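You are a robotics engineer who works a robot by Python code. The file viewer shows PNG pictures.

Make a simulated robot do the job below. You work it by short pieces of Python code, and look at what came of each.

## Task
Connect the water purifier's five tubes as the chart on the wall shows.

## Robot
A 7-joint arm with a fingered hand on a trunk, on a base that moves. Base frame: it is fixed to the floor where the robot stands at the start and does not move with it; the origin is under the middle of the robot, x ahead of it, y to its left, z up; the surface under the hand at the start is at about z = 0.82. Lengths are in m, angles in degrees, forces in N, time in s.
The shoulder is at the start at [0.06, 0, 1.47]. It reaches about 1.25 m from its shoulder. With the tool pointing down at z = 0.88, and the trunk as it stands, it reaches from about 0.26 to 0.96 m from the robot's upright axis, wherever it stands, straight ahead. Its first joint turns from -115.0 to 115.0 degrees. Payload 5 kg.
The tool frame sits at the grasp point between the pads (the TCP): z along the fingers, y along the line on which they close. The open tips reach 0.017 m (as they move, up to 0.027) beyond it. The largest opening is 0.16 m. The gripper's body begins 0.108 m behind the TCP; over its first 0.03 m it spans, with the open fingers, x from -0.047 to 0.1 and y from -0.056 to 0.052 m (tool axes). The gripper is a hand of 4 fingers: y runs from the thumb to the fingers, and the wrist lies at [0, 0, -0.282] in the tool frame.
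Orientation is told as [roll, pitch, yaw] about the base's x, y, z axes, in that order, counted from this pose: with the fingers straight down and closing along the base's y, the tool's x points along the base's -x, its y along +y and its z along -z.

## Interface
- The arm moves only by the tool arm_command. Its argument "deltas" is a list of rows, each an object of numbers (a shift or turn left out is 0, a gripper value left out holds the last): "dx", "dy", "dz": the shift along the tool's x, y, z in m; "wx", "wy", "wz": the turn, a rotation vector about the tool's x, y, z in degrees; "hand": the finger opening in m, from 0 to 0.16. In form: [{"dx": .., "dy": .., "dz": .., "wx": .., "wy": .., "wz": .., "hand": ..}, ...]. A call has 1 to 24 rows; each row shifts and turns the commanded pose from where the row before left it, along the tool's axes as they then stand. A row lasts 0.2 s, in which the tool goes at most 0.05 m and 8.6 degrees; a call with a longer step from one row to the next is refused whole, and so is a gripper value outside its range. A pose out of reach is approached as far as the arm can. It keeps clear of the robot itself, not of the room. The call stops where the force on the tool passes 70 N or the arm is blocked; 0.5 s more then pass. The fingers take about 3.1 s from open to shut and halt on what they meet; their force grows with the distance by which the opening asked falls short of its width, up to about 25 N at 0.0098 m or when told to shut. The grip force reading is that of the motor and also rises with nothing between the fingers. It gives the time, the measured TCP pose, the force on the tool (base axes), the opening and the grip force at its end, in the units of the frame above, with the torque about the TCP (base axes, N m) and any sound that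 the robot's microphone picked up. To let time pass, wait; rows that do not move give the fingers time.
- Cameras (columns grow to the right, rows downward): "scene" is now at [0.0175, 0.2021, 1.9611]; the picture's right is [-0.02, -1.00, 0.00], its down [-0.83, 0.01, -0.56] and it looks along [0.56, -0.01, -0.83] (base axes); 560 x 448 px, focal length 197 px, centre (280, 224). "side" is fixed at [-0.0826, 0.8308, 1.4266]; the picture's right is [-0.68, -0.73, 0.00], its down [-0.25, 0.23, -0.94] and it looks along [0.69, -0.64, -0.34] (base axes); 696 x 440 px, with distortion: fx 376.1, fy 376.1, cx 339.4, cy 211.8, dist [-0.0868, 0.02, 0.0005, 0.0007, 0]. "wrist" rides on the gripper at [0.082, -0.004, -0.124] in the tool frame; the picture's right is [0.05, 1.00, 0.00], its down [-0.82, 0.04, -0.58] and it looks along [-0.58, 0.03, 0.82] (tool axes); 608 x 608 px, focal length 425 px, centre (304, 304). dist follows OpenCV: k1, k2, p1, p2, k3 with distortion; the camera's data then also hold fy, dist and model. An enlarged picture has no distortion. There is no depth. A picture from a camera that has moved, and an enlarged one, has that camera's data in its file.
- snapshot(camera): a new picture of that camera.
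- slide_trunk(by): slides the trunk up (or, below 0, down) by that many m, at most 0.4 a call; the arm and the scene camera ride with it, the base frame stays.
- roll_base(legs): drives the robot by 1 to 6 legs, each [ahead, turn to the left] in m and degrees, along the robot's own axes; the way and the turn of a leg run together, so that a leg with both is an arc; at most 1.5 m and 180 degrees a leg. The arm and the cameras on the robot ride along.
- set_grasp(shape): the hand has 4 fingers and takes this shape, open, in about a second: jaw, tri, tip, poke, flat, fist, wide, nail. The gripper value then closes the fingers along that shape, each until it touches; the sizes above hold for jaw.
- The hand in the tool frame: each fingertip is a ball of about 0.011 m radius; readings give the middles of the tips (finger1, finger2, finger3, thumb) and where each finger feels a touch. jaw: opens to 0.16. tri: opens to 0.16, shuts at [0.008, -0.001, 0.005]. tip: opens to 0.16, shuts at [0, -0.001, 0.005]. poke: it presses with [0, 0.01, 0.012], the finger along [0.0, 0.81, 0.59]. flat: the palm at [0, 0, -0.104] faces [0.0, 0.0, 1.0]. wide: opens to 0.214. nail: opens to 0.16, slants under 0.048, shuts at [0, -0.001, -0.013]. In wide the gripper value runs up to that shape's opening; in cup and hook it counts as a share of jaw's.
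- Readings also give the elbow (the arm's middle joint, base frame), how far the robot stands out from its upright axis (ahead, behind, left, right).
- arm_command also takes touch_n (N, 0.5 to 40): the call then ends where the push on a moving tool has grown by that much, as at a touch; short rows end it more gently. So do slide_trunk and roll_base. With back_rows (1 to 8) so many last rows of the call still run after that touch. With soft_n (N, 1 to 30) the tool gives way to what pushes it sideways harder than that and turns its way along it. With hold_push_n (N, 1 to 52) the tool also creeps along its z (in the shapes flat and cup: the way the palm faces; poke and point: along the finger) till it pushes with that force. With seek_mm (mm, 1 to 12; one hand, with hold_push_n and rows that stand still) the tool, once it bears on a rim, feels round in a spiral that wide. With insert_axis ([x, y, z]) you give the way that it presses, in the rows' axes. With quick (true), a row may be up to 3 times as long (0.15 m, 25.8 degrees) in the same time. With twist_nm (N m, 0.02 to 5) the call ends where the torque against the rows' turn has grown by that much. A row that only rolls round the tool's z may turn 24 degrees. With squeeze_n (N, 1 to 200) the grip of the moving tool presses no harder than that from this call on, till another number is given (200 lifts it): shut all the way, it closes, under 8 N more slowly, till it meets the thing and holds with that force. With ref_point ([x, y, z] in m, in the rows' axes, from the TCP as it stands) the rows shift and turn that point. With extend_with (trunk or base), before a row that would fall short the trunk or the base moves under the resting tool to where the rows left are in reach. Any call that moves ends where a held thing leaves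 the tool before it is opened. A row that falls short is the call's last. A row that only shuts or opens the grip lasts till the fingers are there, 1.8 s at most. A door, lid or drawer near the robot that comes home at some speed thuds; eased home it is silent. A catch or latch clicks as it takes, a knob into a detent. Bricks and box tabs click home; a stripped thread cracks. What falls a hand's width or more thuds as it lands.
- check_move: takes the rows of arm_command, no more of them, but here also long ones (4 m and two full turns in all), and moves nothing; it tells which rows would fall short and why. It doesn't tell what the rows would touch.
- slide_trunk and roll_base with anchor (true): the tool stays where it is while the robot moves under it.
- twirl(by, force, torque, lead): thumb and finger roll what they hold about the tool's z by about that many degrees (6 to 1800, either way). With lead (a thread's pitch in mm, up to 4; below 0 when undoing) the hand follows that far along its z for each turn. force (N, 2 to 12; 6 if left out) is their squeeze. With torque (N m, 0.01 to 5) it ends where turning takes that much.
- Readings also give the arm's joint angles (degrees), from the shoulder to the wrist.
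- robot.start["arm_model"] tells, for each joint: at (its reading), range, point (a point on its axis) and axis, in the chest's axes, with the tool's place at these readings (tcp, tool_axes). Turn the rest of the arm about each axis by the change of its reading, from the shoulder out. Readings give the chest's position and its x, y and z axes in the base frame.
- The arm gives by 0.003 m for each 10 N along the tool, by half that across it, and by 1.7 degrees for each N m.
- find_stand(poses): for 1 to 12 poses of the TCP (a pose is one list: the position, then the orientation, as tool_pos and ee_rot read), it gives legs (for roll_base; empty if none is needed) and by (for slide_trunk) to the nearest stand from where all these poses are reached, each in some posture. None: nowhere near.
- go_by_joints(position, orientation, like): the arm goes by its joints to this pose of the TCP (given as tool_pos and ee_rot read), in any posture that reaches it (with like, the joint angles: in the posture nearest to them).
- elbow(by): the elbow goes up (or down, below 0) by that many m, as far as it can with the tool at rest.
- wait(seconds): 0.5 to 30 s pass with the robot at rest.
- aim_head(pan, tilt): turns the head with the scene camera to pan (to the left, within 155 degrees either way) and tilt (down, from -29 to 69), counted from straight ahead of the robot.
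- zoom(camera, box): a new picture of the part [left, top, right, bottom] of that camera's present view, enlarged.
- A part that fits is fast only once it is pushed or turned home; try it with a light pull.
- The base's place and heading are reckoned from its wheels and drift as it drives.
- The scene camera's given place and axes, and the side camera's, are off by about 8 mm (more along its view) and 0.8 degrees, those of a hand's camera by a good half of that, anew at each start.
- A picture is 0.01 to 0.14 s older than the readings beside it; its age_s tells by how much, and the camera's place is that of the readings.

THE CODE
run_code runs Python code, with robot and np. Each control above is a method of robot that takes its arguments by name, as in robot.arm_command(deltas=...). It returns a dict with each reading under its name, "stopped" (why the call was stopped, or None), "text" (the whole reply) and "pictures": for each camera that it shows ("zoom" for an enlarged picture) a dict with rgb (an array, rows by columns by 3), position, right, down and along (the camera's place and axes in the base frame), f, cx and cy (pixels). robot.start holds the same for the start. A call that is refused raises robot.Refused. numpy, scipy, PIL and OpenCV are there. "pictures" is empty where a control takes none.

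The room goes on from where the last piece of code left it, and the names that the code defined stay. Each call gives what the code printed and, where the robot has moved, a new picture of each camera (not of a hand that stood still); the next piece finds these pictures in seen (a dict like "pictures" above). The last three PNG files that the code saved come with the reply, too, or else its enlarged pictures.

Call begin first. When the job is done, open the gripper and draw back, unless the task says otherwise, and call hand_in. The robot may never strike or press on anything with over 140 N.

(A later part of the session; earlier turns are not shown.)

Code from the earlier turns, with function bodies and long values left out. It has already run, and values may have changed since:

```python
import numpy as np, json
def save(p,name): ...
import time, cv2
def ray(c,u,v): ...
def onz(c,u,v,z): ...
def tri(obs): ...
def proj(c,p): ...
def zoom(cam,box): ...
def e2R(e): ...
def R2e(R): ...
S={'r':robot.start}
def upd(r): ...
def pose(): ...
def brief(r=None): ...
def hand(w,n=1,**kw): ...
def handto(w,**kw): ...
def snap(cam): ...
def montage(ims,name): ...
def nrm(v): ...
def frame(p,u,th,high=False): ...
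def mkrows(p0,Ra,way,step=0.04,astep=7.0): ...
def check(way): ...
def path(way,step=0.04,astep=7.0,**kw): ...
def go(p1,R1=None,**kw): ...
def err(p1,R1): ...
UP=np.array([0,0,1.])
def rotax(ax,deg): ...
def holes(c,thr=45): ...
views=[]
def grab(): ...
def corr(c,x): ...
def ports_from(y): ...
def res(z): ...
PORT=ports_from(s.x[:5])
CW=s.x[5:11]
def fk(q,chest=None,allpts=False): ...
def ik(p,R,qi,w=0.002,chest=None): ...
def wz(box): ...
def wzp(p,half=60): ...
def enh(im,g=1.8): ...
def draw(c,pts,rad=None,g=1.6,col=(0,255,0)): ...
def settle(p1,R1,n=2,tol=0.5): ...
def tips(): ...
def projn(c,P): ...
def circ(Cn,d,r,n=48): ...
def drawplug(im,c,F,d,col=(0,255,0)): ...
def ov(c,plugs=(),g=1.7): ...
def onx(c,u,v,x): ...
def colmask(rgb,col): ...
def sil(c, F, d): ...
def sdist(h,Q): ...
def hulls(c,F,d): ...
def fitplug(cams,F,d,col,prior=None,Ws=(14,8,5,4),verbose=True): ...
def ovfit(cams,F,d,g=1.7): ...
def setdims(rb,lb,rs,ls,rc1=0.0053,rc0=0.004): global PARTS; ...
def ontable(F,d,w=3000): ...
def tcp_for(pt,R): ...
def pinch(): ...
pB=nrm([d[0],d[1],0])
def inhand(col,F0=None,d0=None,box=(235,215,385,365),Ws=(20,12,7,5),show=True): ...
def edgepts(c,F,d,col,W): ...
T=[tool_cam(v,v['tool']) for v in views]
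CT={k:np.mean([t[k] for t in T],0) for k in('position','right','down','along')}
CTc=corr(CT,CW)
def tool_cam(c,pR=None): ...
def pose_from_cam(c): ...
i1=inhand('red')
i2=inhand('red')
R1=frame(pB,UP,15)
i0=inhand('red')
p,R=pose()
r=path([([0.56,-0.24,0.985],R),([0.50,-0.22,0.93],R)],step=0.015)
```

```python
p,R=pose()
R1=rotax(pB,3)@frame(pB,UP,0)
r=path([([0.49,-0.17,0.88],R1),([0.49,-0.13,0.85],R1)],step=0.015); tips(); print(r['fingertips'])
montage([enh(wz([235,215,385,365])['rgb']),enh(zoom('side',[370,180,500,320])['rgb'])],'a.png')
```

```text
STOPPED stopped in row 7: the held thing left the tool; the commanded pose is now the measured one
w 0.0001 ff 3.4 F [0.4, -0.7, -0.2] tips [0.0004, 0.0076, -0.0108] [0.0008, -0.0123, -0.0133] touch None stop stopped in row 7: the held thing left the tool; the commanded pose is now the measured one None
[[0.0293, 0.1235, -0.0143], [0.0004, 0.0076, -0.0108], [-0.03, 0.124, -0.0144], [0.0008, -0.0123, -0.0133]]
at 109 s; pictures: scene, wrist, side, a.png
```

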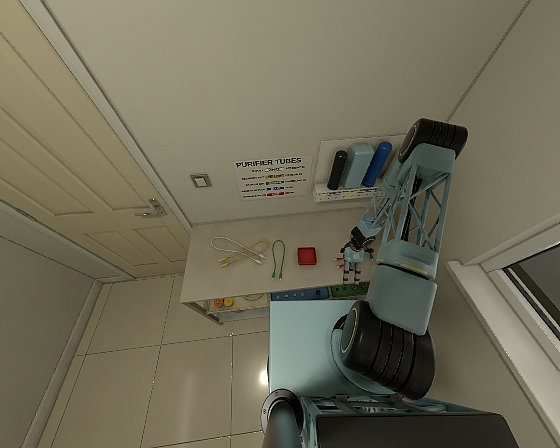

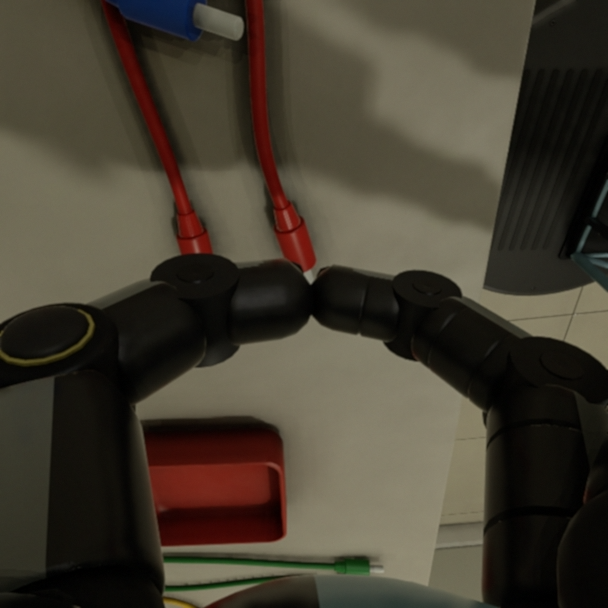

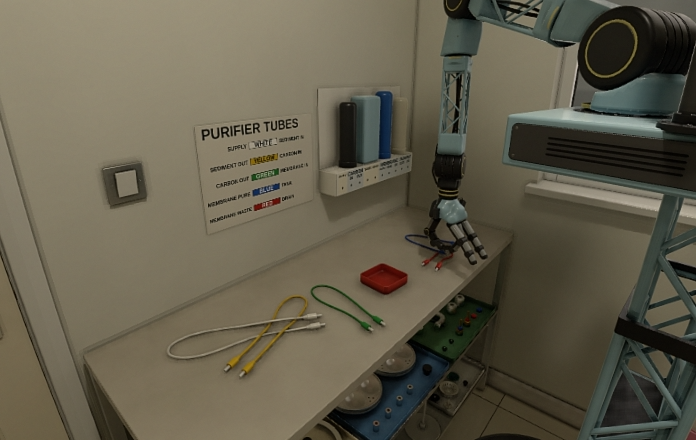

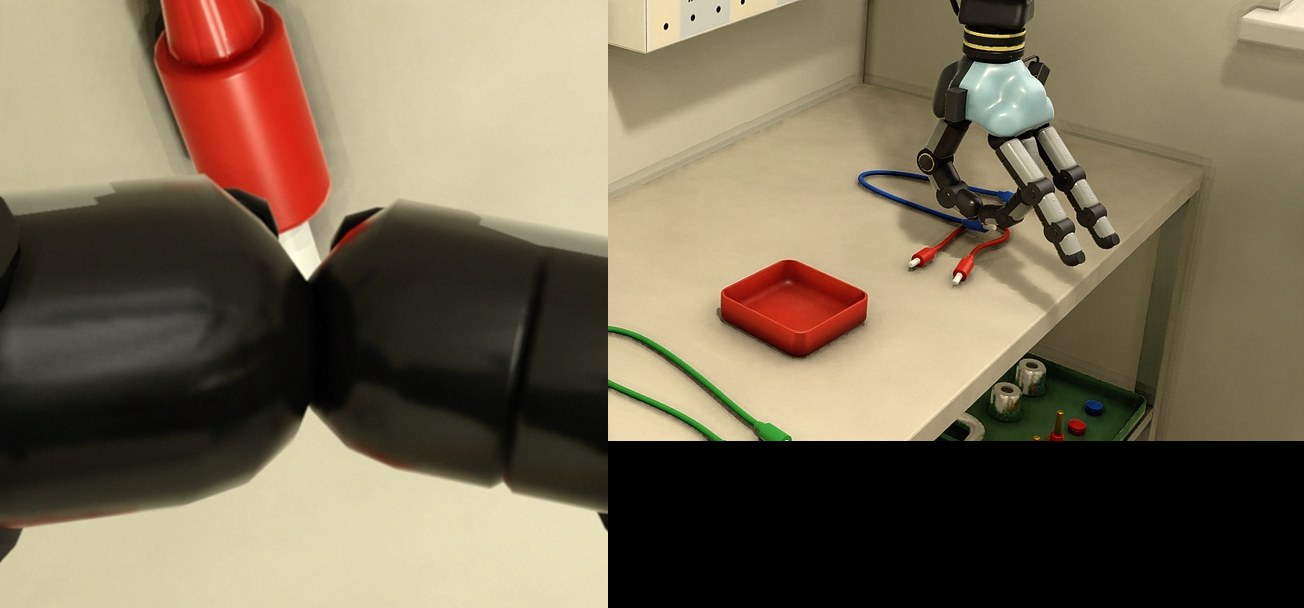

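```python
r=upd(robot.set_grasp(shape='tip'))
R1=frame(pB,UP,-15)
r=go([0.52,-0.19,0.92],R1); brief()
c=corr(snap('wrist'),CW)
def grid(c,z=0.828,step=0.05,g=1.6,xr=(0.3,0.95),yr=(-0.65,0.75)):
    im=np.ascontiguousarray(enh(c['rgb'],g))
    for x in np.arange(xr[0],xr[1],step):
        for y in np.arange(yr[0],yr[1],step):
            P=np.array([x,y,z])
            if (P-c['position'])@c['along']<0.03: continue
            u,v=proj(c,P)
            if 0<=u<im.shape[1] and 0<=v<im.shape[0]:
                cv2.circle(im,(int(u),int(v)),1,(0,255,255),-1)
                if round(x/step)%2==0 and round(y/step)%2==0: cv2.putText(im,'%.1f,%.1f'%(x,y),(int(u)+2,int(v)-2),0,0.33,(0,255,255),1)
    return im
montage([grid(c)],'a.png')
```

```text
t 111.6 pos [0.5207, -0.1931, 0.9232] rot [-0.2, 14.6, 86.7] F [-0.1, -0.1, 0.0] T [0.04, 0.02, 0.02] w 0.16 ff 0.1 stop None
   q [8.7, 63.3, -6.1, 120.4, -122.1, 10.7, -65.6] elbow [0.5198, -0.0746, 1.6572]
at 112 s; pictures: scene, wrist, side, a.png
```

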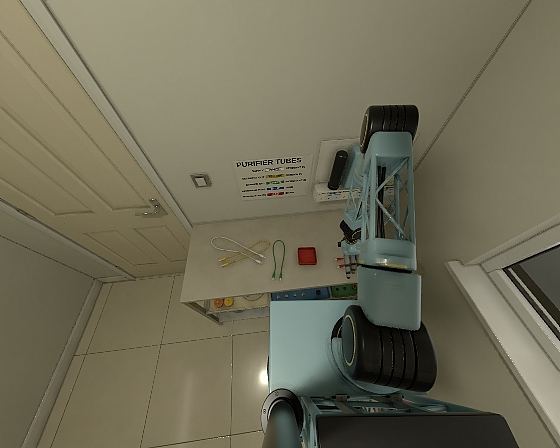

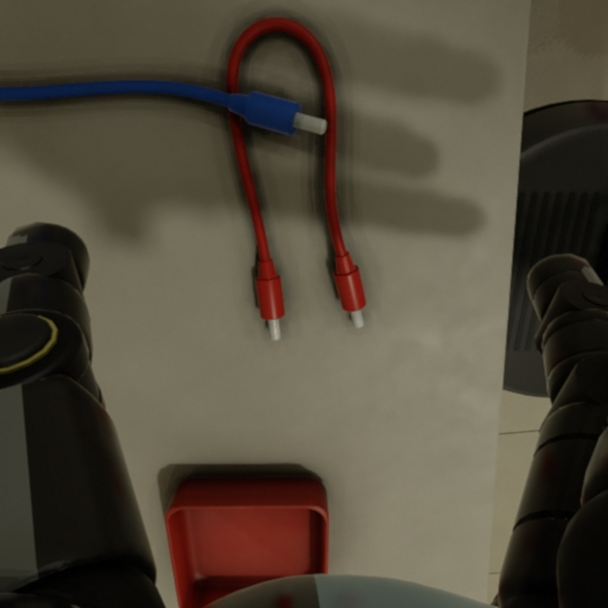

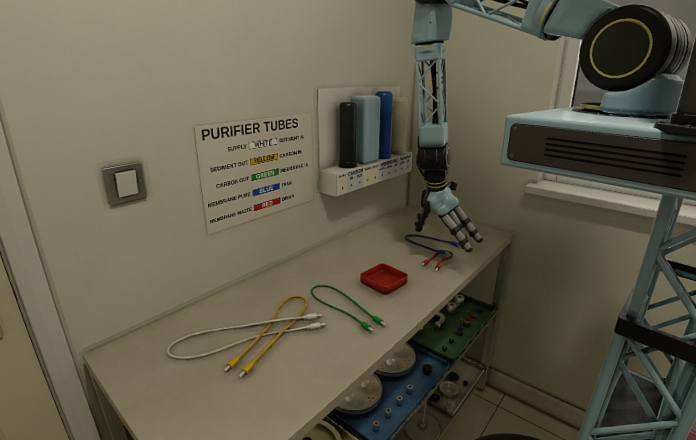

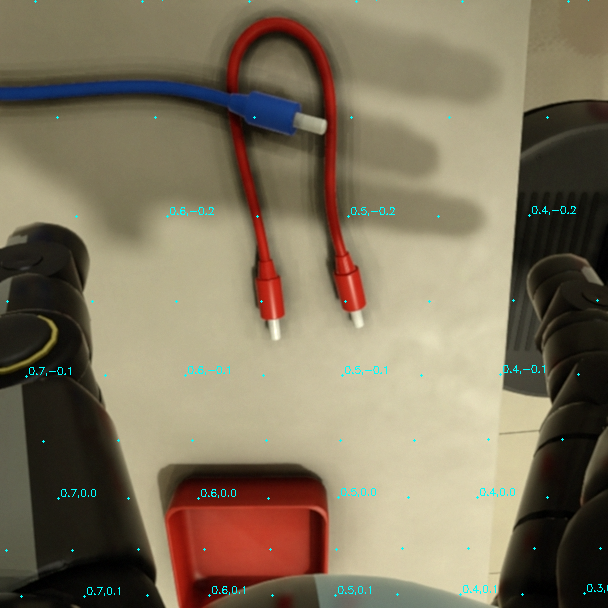

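```python
def findplug(c,front,rear,col,z=0.8285,half=45,prior=ontable):
    F=onz(c,*front,z);B=onz(c,*rear,z);d=nrm(F-B)
    u,v=proj(c,F-0.008*d); u=np.clip(u,half,608-half); v=np.clip(v,half,608-half)
    zz=wz([u-half,v-half,u+half,v+half])
    F,d=fitplug([zz],F,d,col,prior=prior,Ws=(25,14,8,5))
    return F,d,ovfit([zz],F,d)[0]
def refind(F,d,col,half=None,prior=ontable,Ws=(30,16,8,5)):
    c=corr(snap('wrist'),CW); u,v=proj(c,F-0.008*d)
    if half is None: half=max(45,0.036*425/((F-c['position'])@c['along']))
    u=np.clip(u,half,608-half); v=np.clip(v,half,608-half)
    zz=wz([u-half,v-half,u+half,v+half])
    F,d=fitplug([zz],F,d,col,prior=prior,Ws=Ws)
    return F,d,ovfit([zz],F,d)[0]
F,d,im=findplug(c,(354,307),(347,271),'red')
pB=nrm([d[0],d[1],0]); gp=F-0.012*d
Rg=frame(pB,UP,0)
r=handto(0.024)
p1=tcp_for([gp[0],gp[1],0.845],Rg)
path([(p1+[0,0,0.03],Rg),(p1,Rg)]); print(settle(p1,Rg))
r=go(p1+[0,0,-0.014],Rg,step=0.002,touch_n=2.5); tips(); print(pinch())
r=go(pose()[0]+[0,0,0.001],Rg)
r=upd(robot.arm_command(deltas=[{'hand':w} for w in np.linspace(0.03,0.10,12)])); tips()
r=go(pose()[0]+[0,0,0.06],Rg)
upd(robot.set_grasp(shape='nail')); r=handto(0.024)
montage([im],'a.png')
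```

```text
fit [ 0.4948 -0.1479  0.8287] [-0.2491  0.9534 -0.1703] n [186] med 0.44
(array([ 0.0163,  1.8458, -0.2   ]), array([ 0.0199,  0.3156, -0.3546]))
STOPPED stopped in row 8: the force on the tool changed by as much as was asked; the commanded pose now lies on the row's line, as far along as the tool got
w 0.0242 ff 0.1 F [-0.4, 0.0, -0.7] tips [0.0002, 0.023, 0.0058] [0.0, -0.024, 0.0042] touch [None, None, None, [-0.0037, -0.0266, 0.0187]] stop stopped in row 8: the force on the tool changed by as much as was asked; the commanded pose now lies on the row's line, as far along as the tool got None
[ 0.4971 -0.157   0.8339]
w 0.0977 ff 0.0 F [-0.2, 0.1, 0.0] tips [0.0005, 0.06, 0.0059] [0.0003, -0.0623, 0.0043] touch None stop None None
at 131 s; pictures: scene, wrist, side, a.png
```

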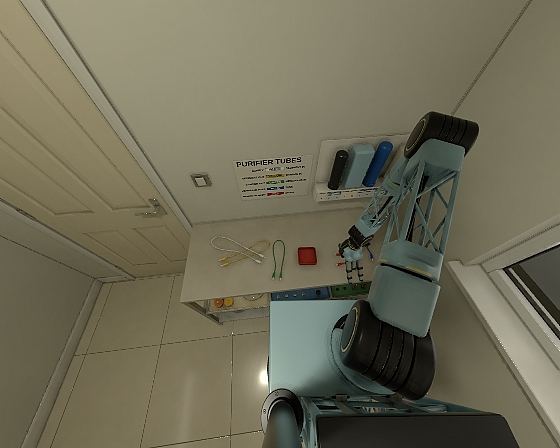

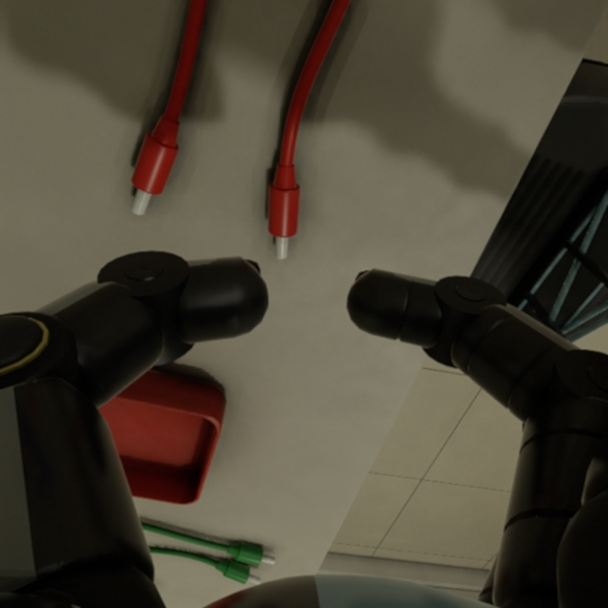

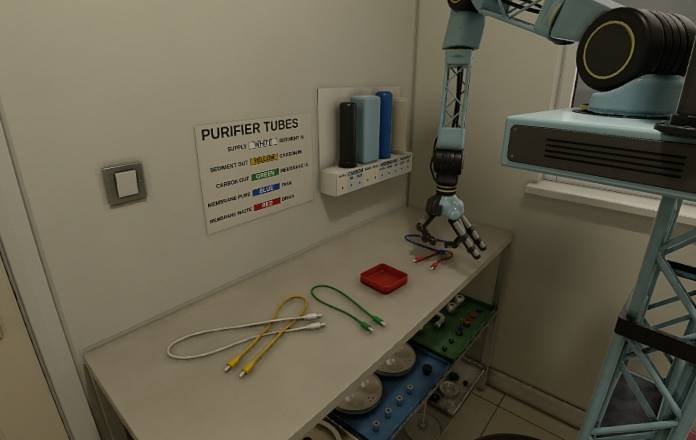

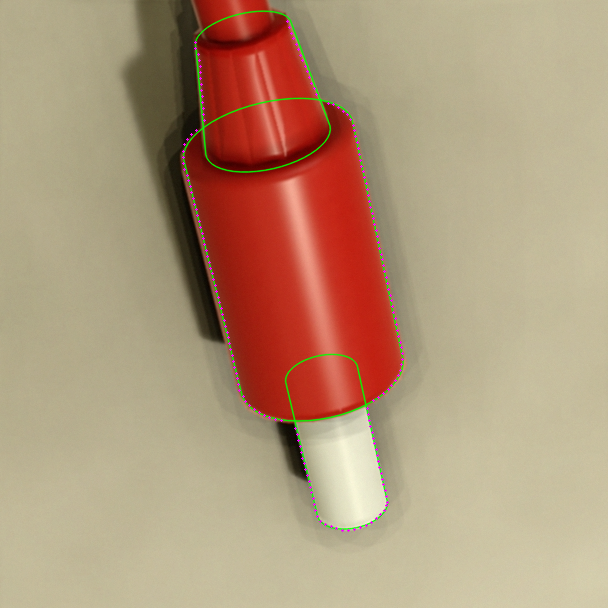

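```python
c=corr(snap('wrist'),CW)
F,d,im=findplug(c,(283,232),(285,193),'red')
pB=nrm([d[0],d[1],0]); gp=F-0.014*d
Rg=rotax(pB,1.0)@frame(pB,UP,0)
p1=tcp_for([gp[0],gp[1],0.842],Rg)
path([(p1+[0,0,0.02],Rg),(p1,Rg)]); print(settle(p1,Rg))
r=go(p1+[0,0,-0.016],Rg,step=0.002,touch_n=2.5); tips(); print(pinch())
r=hand(0.0,squeeze_n=5,hold_push_n=3); tips(); print(pinch())
p,R=pose(); S['Ft']=R.T@(F-p); S['dt']=R.T@d
i0=inhand('red')
r=go(p+[0,0,0.03],R,step=0.008); tips(); print(r['fingertips'])
i1=inhand('red')
montage([im,i0,i1],'a.png')
```

```text
fit [ 0.5077 -0.1389  0.829 ] [-0.2313  0.9726 -0.0254] n [213] med 0.34
(array([ 0.9299,  1.4118, -1.0806]), array([0.2919, 0.0692, 0.0775]))
STOPPED stopped in row 8: the force on the tool changed by as much as was asked; the commanded pose now lies on the row's line, as far along as the tool got
w 0.0246 ff 0.0 F [0.6, 1.1, 1.7] tips [-0.0005, 0.0228, -0.012] [-0.0004, -0.0246, -0.0138] touch [None, None, None, [-0.0003, -0.0248, -0.0029]] stop stopped in row 8: the force on the tool changed by as much as was asked; the commanded pose now lies on the row's line, as far along as the tool got None
[ 0.5112 -0.1535  0.8317]
w 0.0105 ff 5.0 F [-5.0, -0.6, 5.1] tips [-0.0002, 0.0137, -0.0121] [-0.0003, -0.0189, -0.0151] touch [[0.0307, 0.1134, 0.0025], [0.0, 0.0055, -0.011], [-0.0305, 0.1059, 0.0017], [0.0004, -0.0094, -0.0121]] stop None None
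[ 0.5103 -0.1543  0.8326]
inhand F [-0.0144 -0.0042 -0.0103] d [-0.9925  0.004   0.1223] theta 7.0 yaw 0.2 front 14.6 off [ 0.1035 -3.2963  0.9463] n 105
w 0.0101 ff 5.1 F [-0.1, -0.7, -0.7] tips [-0.0002, 0.0137, -0.0121] [0.0002, -0.0195, -0.0139] touch [None, [-0.0005, 0.0055, -0.0111], None, [0.0004, -0.0089, -0.0129]] stop None None
[[0.0301, 0.0995, 0.002], [-0.0002, 0.0137, -0.0121], [-0.0298, 0.101, 0.0027], [0.0002, -0.0195, -0.0139]]
inhand F [-0.0157 -0.0041 -0.0095] d [-0.9971  0.0084  0.0762] theta 4.4 yaw 0.5 front 15.9 off [ 0.1513 -3.2237  2.3334] n 103
at 139 s; pictures: scene, wrist, side, a.png
```

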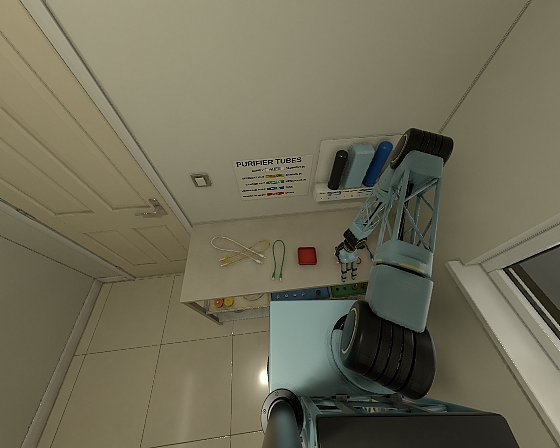

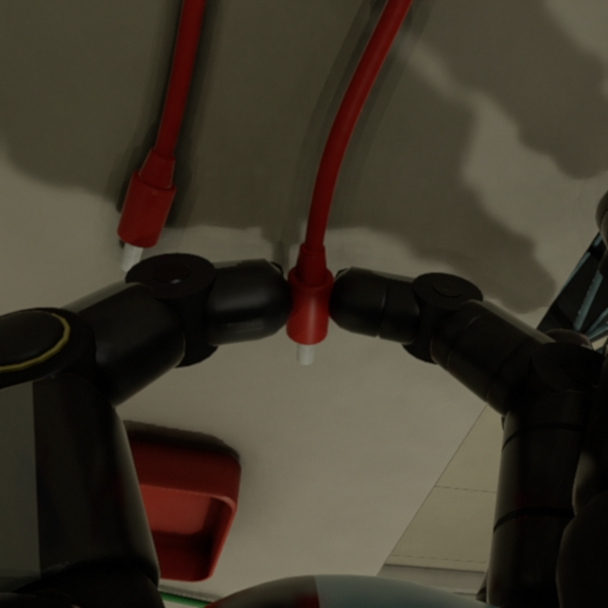

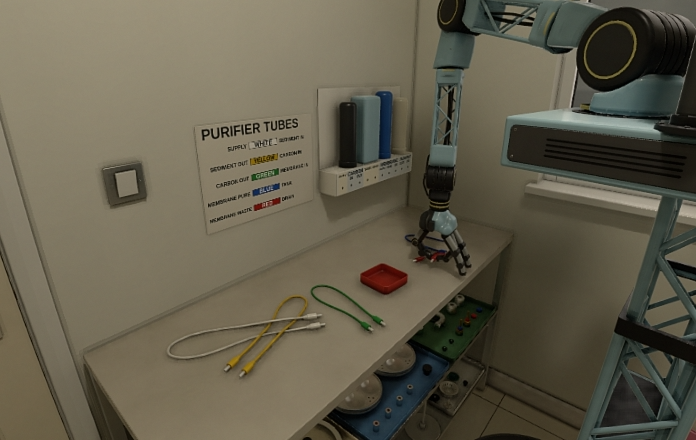

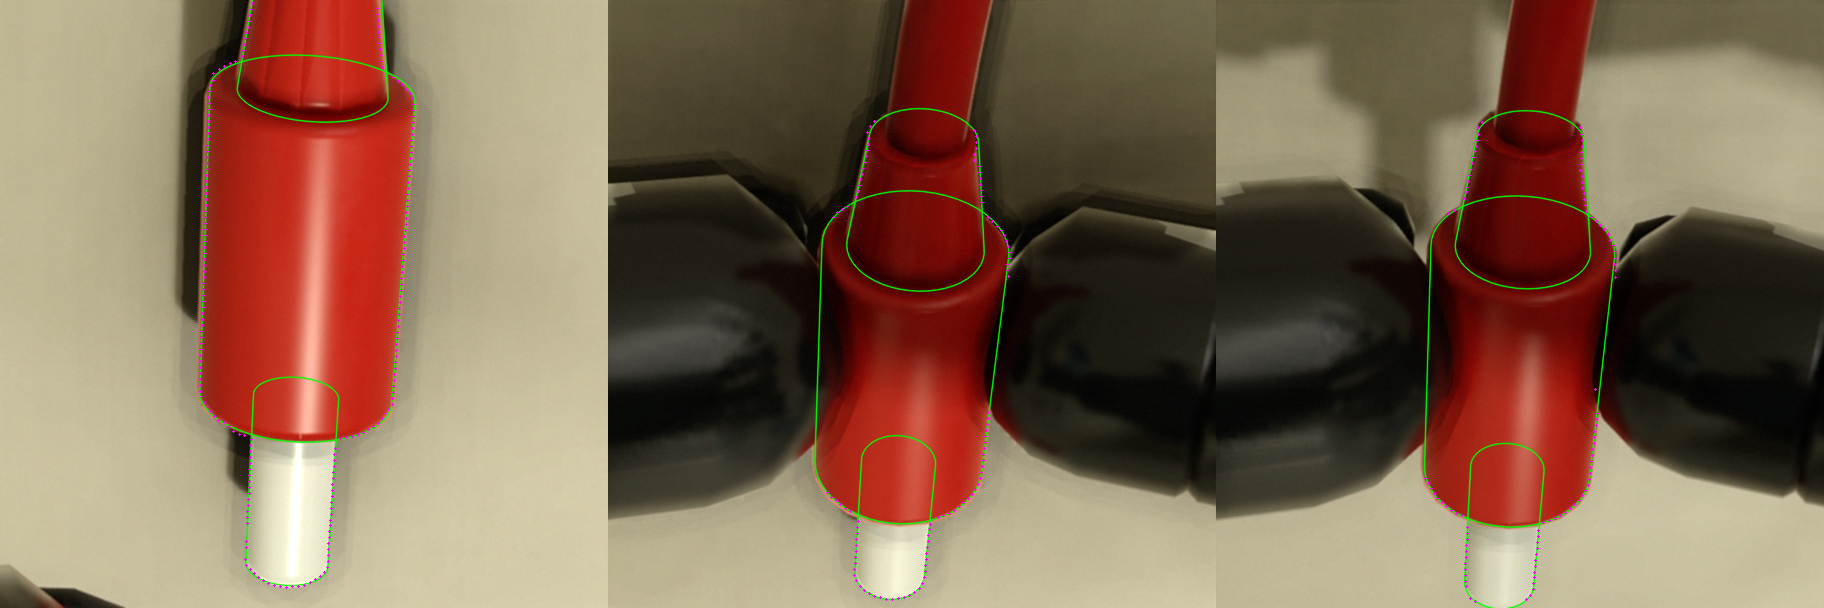

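```python
BOX=(225,215,395,385)
def ih(col,**k): return inhand(col,box=BOX,**k)
ims=[]
for sq in (12,18,25):
    r=hand(0.0,squeeze_n=sq); upd(robot.wait(seconds=2)); tips(); print(S['r']['fingertips'][0],S['r']['fingertips'][2])
    ims.append(ih('red'))
montage(ims,'a.png')
```

```text
w 0.009 ff 11.5 F [0.6, 0.2, -0.5] tips [0.0009, 0.0132, -0.0118] [0.0007, -0.0198, -0.0145] touch [None, [-0.0001, 0.0057, -0.0104], None, [-0.0002, -0.0088, -0.0139]] stop None None
[0.0304, 0.0949, 0.0035] [-0.0302, 0.0955, 0.0055]
inhand F [-0.0158 -0.0042 -0.0094] d [-0.9973  0.0072  0.073 ] theta 4.2 yaw 0.4 front 16.0 off [ 0.1525 -3.36    2.4126] n 92
w 0.0084 ff 17.9 F [0.6, 0.8, -0.5] tips [0.0009, 0.0132, -0.0118] [-0.0005, -0.0182, -0.0148] touch [None, [-0.0003, 0.0063, -0.0112], None, [-0.0007, -0.0086, -0.013]] stop None None
[0.0303, 0.0939, 0.0034] [-0.0297, 0.0943, 0.0057]
inhand F [-0.0158 -0.0039 -0.0094] d [-0.9974  0.0063  0.0725] theta 4.2 yaw 0.4 front 16.0 off [ 0.1554 -3.0488  2.4041] n 91
w 0.0069 ff 25.0 F [0.5, -0.4, 0.4] tips [0.0009, 0.0132, -0.0118] [0.0, -0.0179, -0.0141] touch [None, [-0.0007, 0.0052, -0.0109], None, [0.0006, -0.0078, -0.0128]] stop None None
[0.0299, 0.0942, 0.0044] [-0.0297, 0.0943, 0.0057]
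inhand F [-0.0158 -0.0038 -0.0092] d [-0.9974  0.0054  0.0716] theta 4.1 yaw 0.3 front 16.1 off [ 0.1738 -2.8843  2.6375] n 90
at 147 s; pictures: scene, wrist, side, a.png
```

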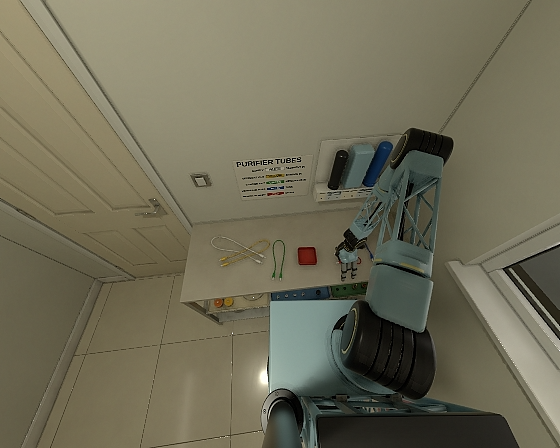

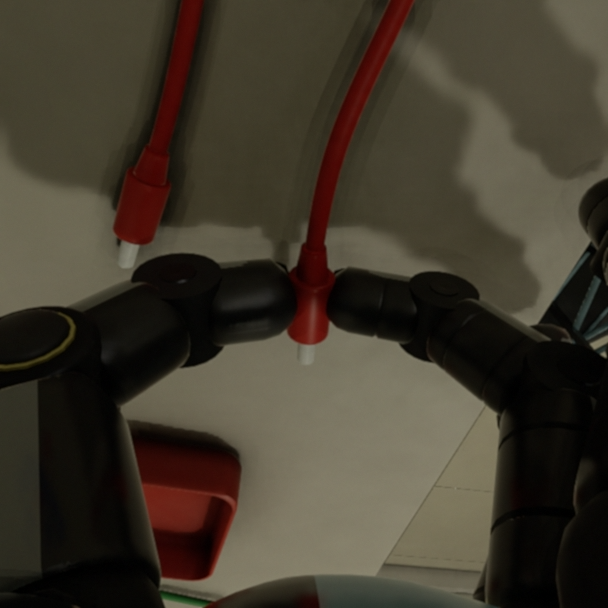

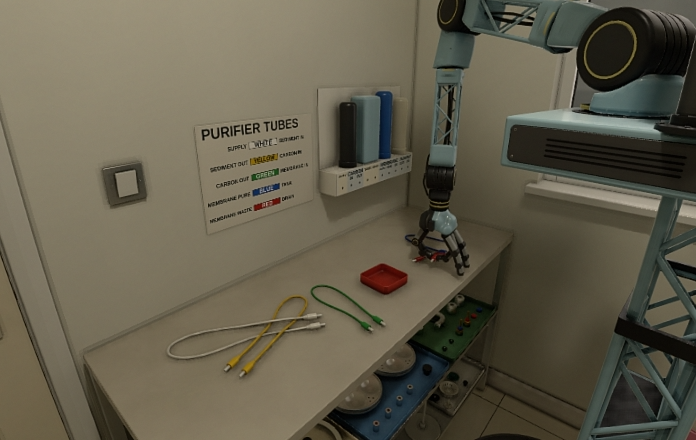

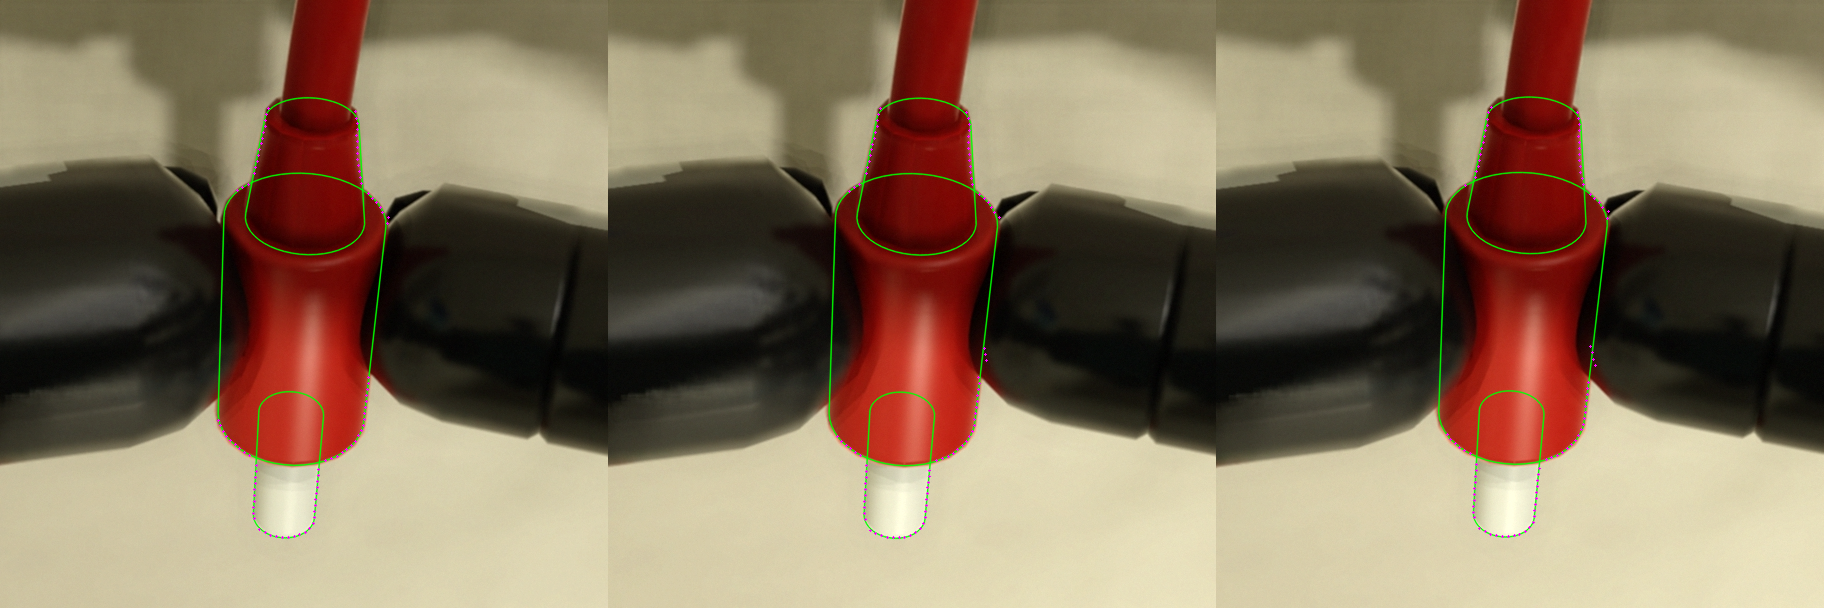

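```python
p,R=pose()
r=path([(p+[-0.03,0.02,0.01],R),(p+[-0.045,0.11,0.05],R)],step=0.015); tips()
i0=ih('red'); s0=enh(zoom('side',[350,180,480,320])['rgb'])
montage([i0,s0],'a.png')
```

```text
w 0.0068 ff 25.0 F [-0.1, 0.2, -0.4] tips [0.0009, 0.0132, -0.0118] [0.0, -0.0179, -0.0141] touch [None, [-0.0006, 0.0053, -0.0113], None, [0.0009, -0.0081, -0.0131]] stop None None
inhand F [-0.016  -0.0038 -0.0093] d [-0.9985  0.006   0.0546] theta 3.1 yaw 0.3 front 16.1 off [ 0.1351 -2.8755  2.7884] n 90
at 150 s; pictures: scene, wrist, side, a.png
```

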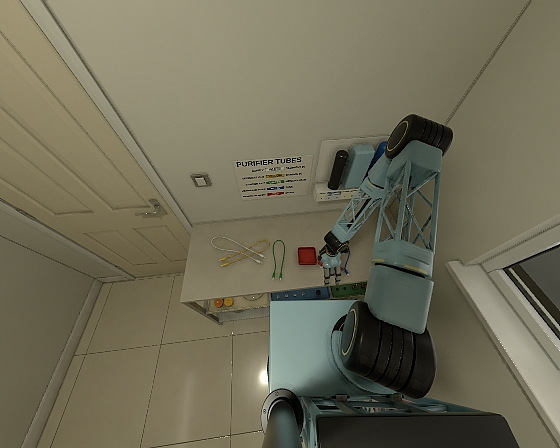

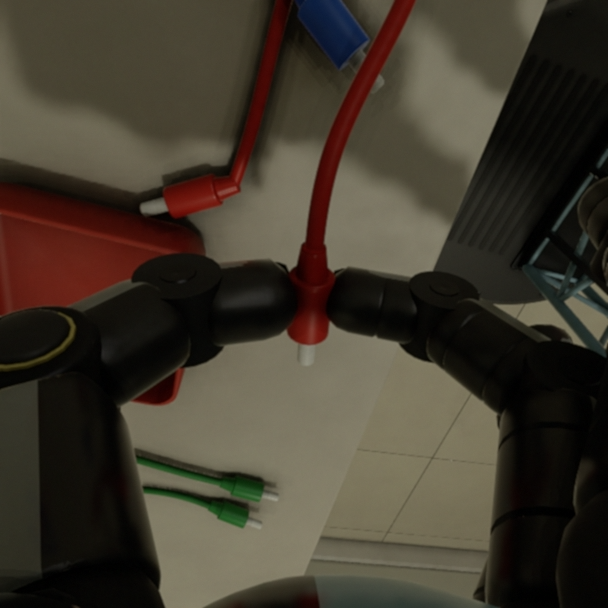

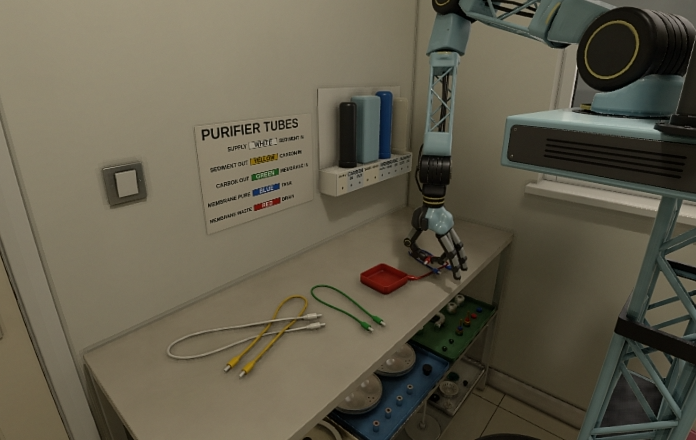

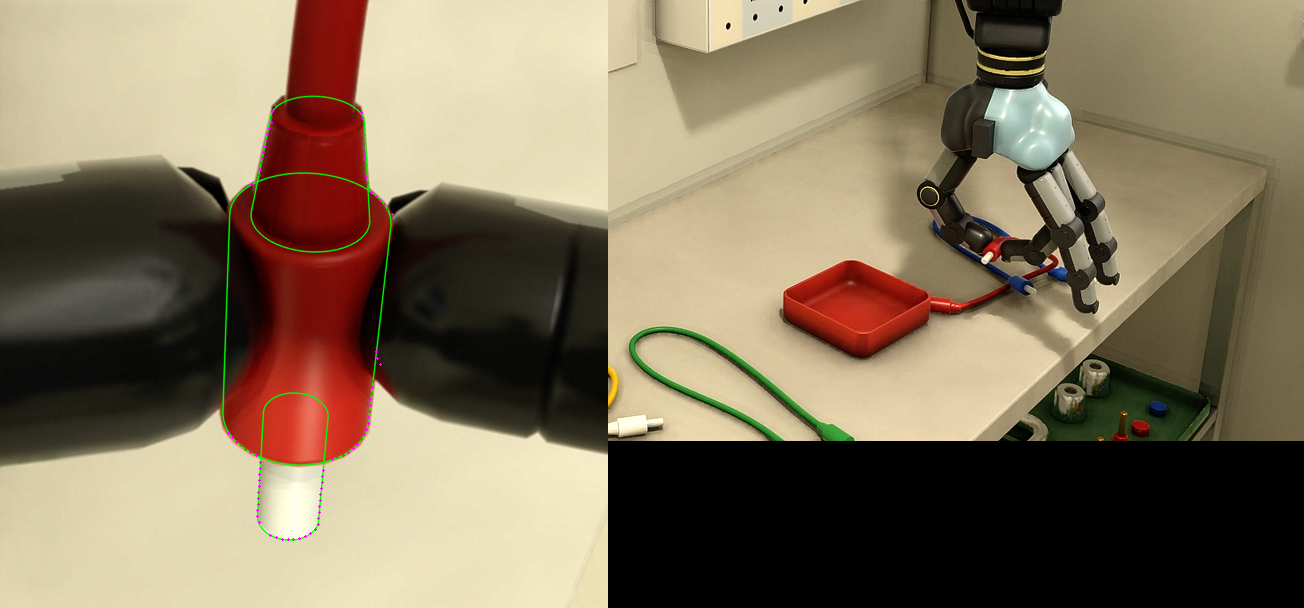

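```python
p,R=pose()
r=path([([0.47,-0.10,0.96],R),([0.47,-0.15,1.06],R)],step=0.015); tips()
i0=ih('red'); s0=enh(zoom('side',[350,150,500,320])['rgb'])
montage([i0,s0],'a.png')
```

```text
w 0.0068 ff 25.4 F [0.8, -0.1, -0.6] tips [0.0009, 0.0132, -0.0118] [0.0, -0.0179, -0.0141] touch [None, [-0.0006, 0.0056, -0.0112], None, [-0.0007, -0.0075, -0.0134]] stop None None
inhand F [-0.016  -0.0038 -0.0094] d [-0.9992  0.0053  0.0403] theta 2.3 yaw 0.3 front 16.1 off [ 0.1054 -2.851   2.9909] n 79
at 156 s; pictures: scene, wrist, side, a.png
```

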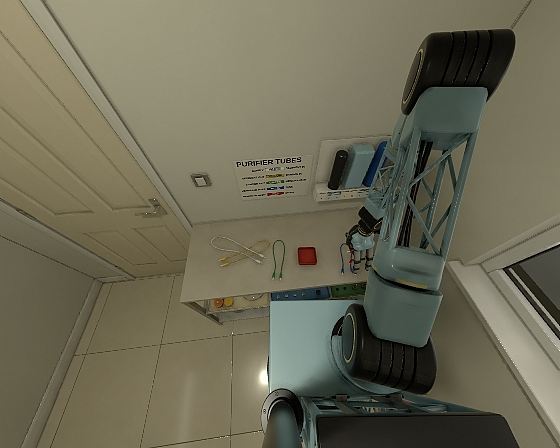

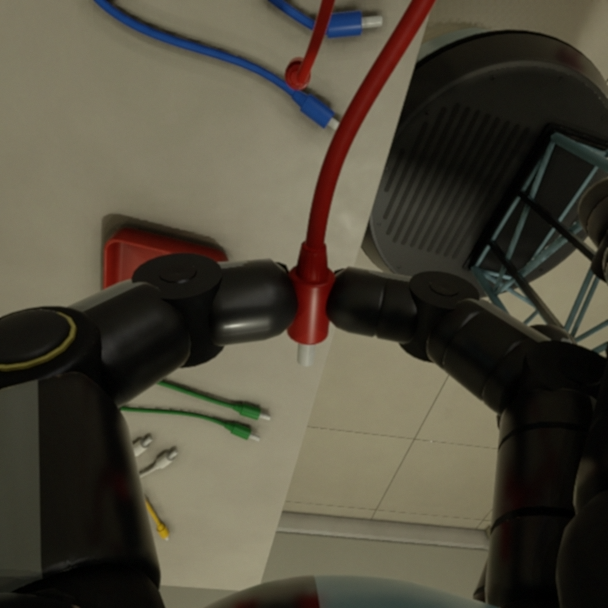

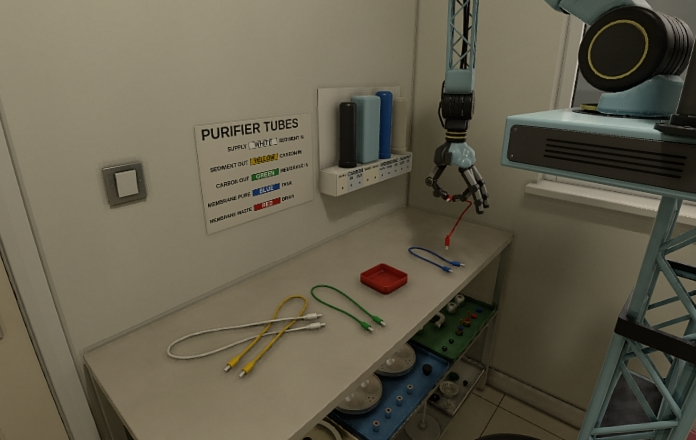

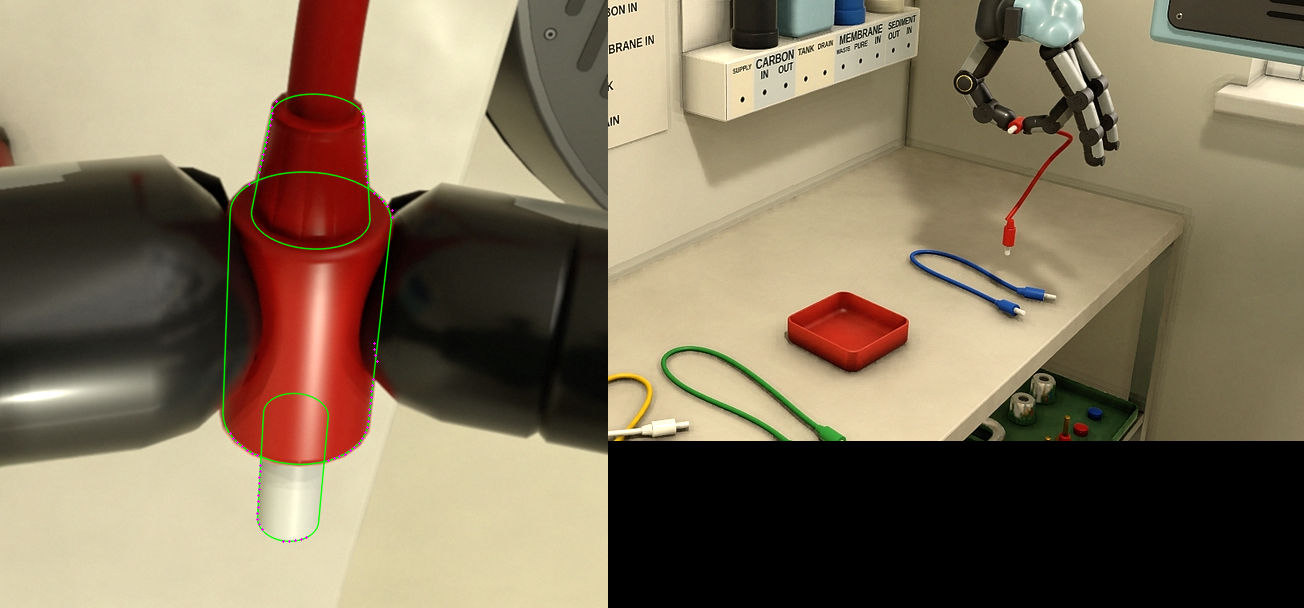

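```python
N=np.array([np.cos(0.1021),np.sin(0.1021),0]); L=np.array([-N[1],N[0],0])
def Rins(Th,roll=90): 
    u=rotax(N,-roll)@UP   # roll 90 -> u = +L
    return frame(N,u,Th)
print(Rins(22))
brief()
Ra=frame(N,UP,10)
def pre(port,R,back,Ft=None,dt=None):
    Ft=S['Ft'] if Ft is None else Ft; dt=S['dt'] if dt is None else dt
    return PORT[port]-N*back-R@(Ft+0.0145*dt)
way=[([0.58,-0.2,1.10],Ra),([0.68,-0.27,1.08],Rins(22,45)),(pre(5,Rins(22),0.06),Rins(22)),(pre(5,Rins(22),0.0),Rins(22)),(pre(5,Rins(45),-0.014),Rins(45))]
check(way)
q=np.array(S['r']['joint angles'])
for p1,R1 in way:
    q,e=ik(np.array(p1),R1,q); print(q.round(0),round(e,3),fk(q,allpts=True)[2][[3,5]].round(3).tolist())
```

```text
[[-0.8842 -0.      0.4672]
 [-0.4672  0.     -0.8842]
 [-0.     -1.     -0.    ]]
t 153.5 pos [0.473, -0.1491, 1.0623] rot [0.9, -0.1, 103.3] F [0.8, -0.1, -0.6] T [0.0, 0.01, -0.01] w 0.0068 ff 25.4 stop None
   q [12.6, 43.4, -7.7, 133.6, -130.4, -6.3, -80.9] elbow [0.4228, -0.0861, 1.7992]
every row is in reach
fingertips at the last pose, as now bent (base frame): [[0.848, -0.342, 0.945], [0.854, -0.309, 1.027], [0.886, -0.296, 0.946], [0.853, -0.307, 1.057]]
[   8.   43.  -18.  125. -105.  -17.   -9.] 0.002 [[0.423, -0.067, 1.806], [0.531, -0.205, 1.377]]
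[   4.   55.   -8.  122. -136.   42.   23.] 0.001 [[0.492, -0.034, 1.719], [0.556, -0.097, 1.265]]
[  -6.   83.  -15.   92. -113.   75.    1.] 0.001 [[0.559, 0.039, 1.483], [0.648, -0.068, 1.041]]
[  -5.   85.  -14.   83. -112.   72.   -6.] 0.0 [[0.56, 0.033, 1.469], [0.708, -0.062, 1.041]]
[  -3.   85.  -20.   91. -140.   73.   12.] 0.001 [[0.561, 0.015, 1.469], [0.645, -0.139, 1.041]]
at 161 s; pictures: scene, wrist, side
```

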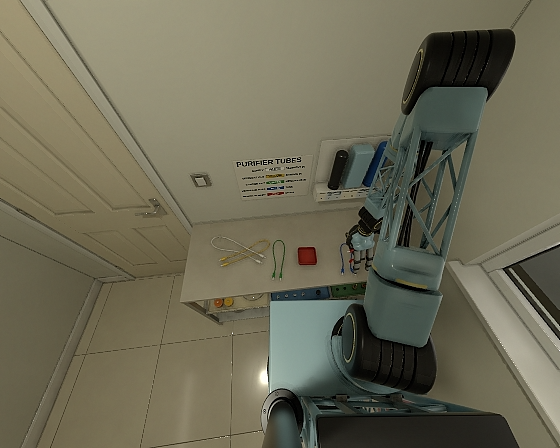

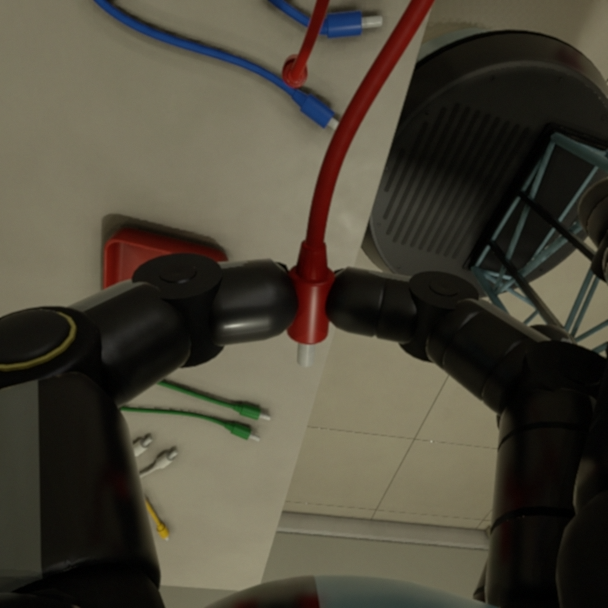

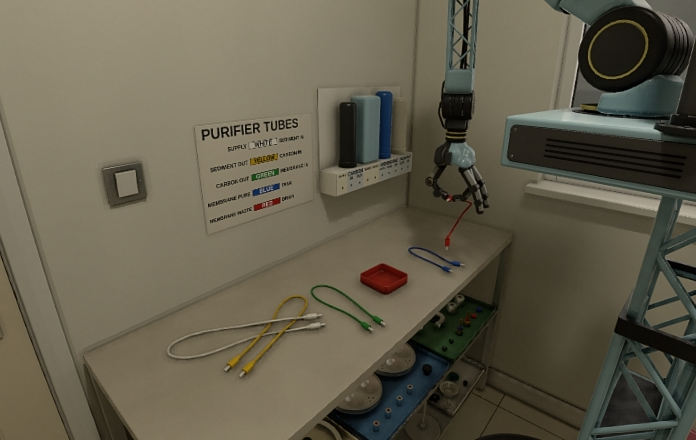

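```python
r=path([([0.58,-0.2,1.10],Ra),([0.68,-0.27,1.08],Rins(22,45)),(pre(5,Rins(22),0.05),Rins(22))],step=0.025,astep=5); tips(); brief()
i0=ih('red'); s0=enh(zoom('side',[310,120,450,280])['rgb'])
montage([i0,s0],'a.png')
```

```text
w 0.0058 ff 24.9 F [0.3, -0.4, -0.7] tips [-0.0003, 0.012, -0.0127] [-0.0007, -0.0165, -0.0144] touch [None, [0.0001, 0.0046, -0.0103], None, [-0.0001, -0.0086, -0.0099]] stop None None
t 172.2 pos [0.7908, -0.3155, 1.0405] rot [-89.9, 0.0, 28.1] F [0.3, -0.4, -0.7] T [0.02, 0.0, 0.03] w 0.0058 ff 24.9 stop None
   q [-27.3, 95.0, -41.4, 91.0, 88.1, -48.6, -173.0] elbow [0.5113, 0.2027, 1.3884]
inhand F [-0.0167 -0.0044 -0.0068] d [-0.9993 -0.0049 -0.0378] theta -2.2 yaw -0.3 front 16.5 off [-0.2405 -3.3377  6.7933] n 92
at 174 s; pictures: scene, wrist, side, a.png
```

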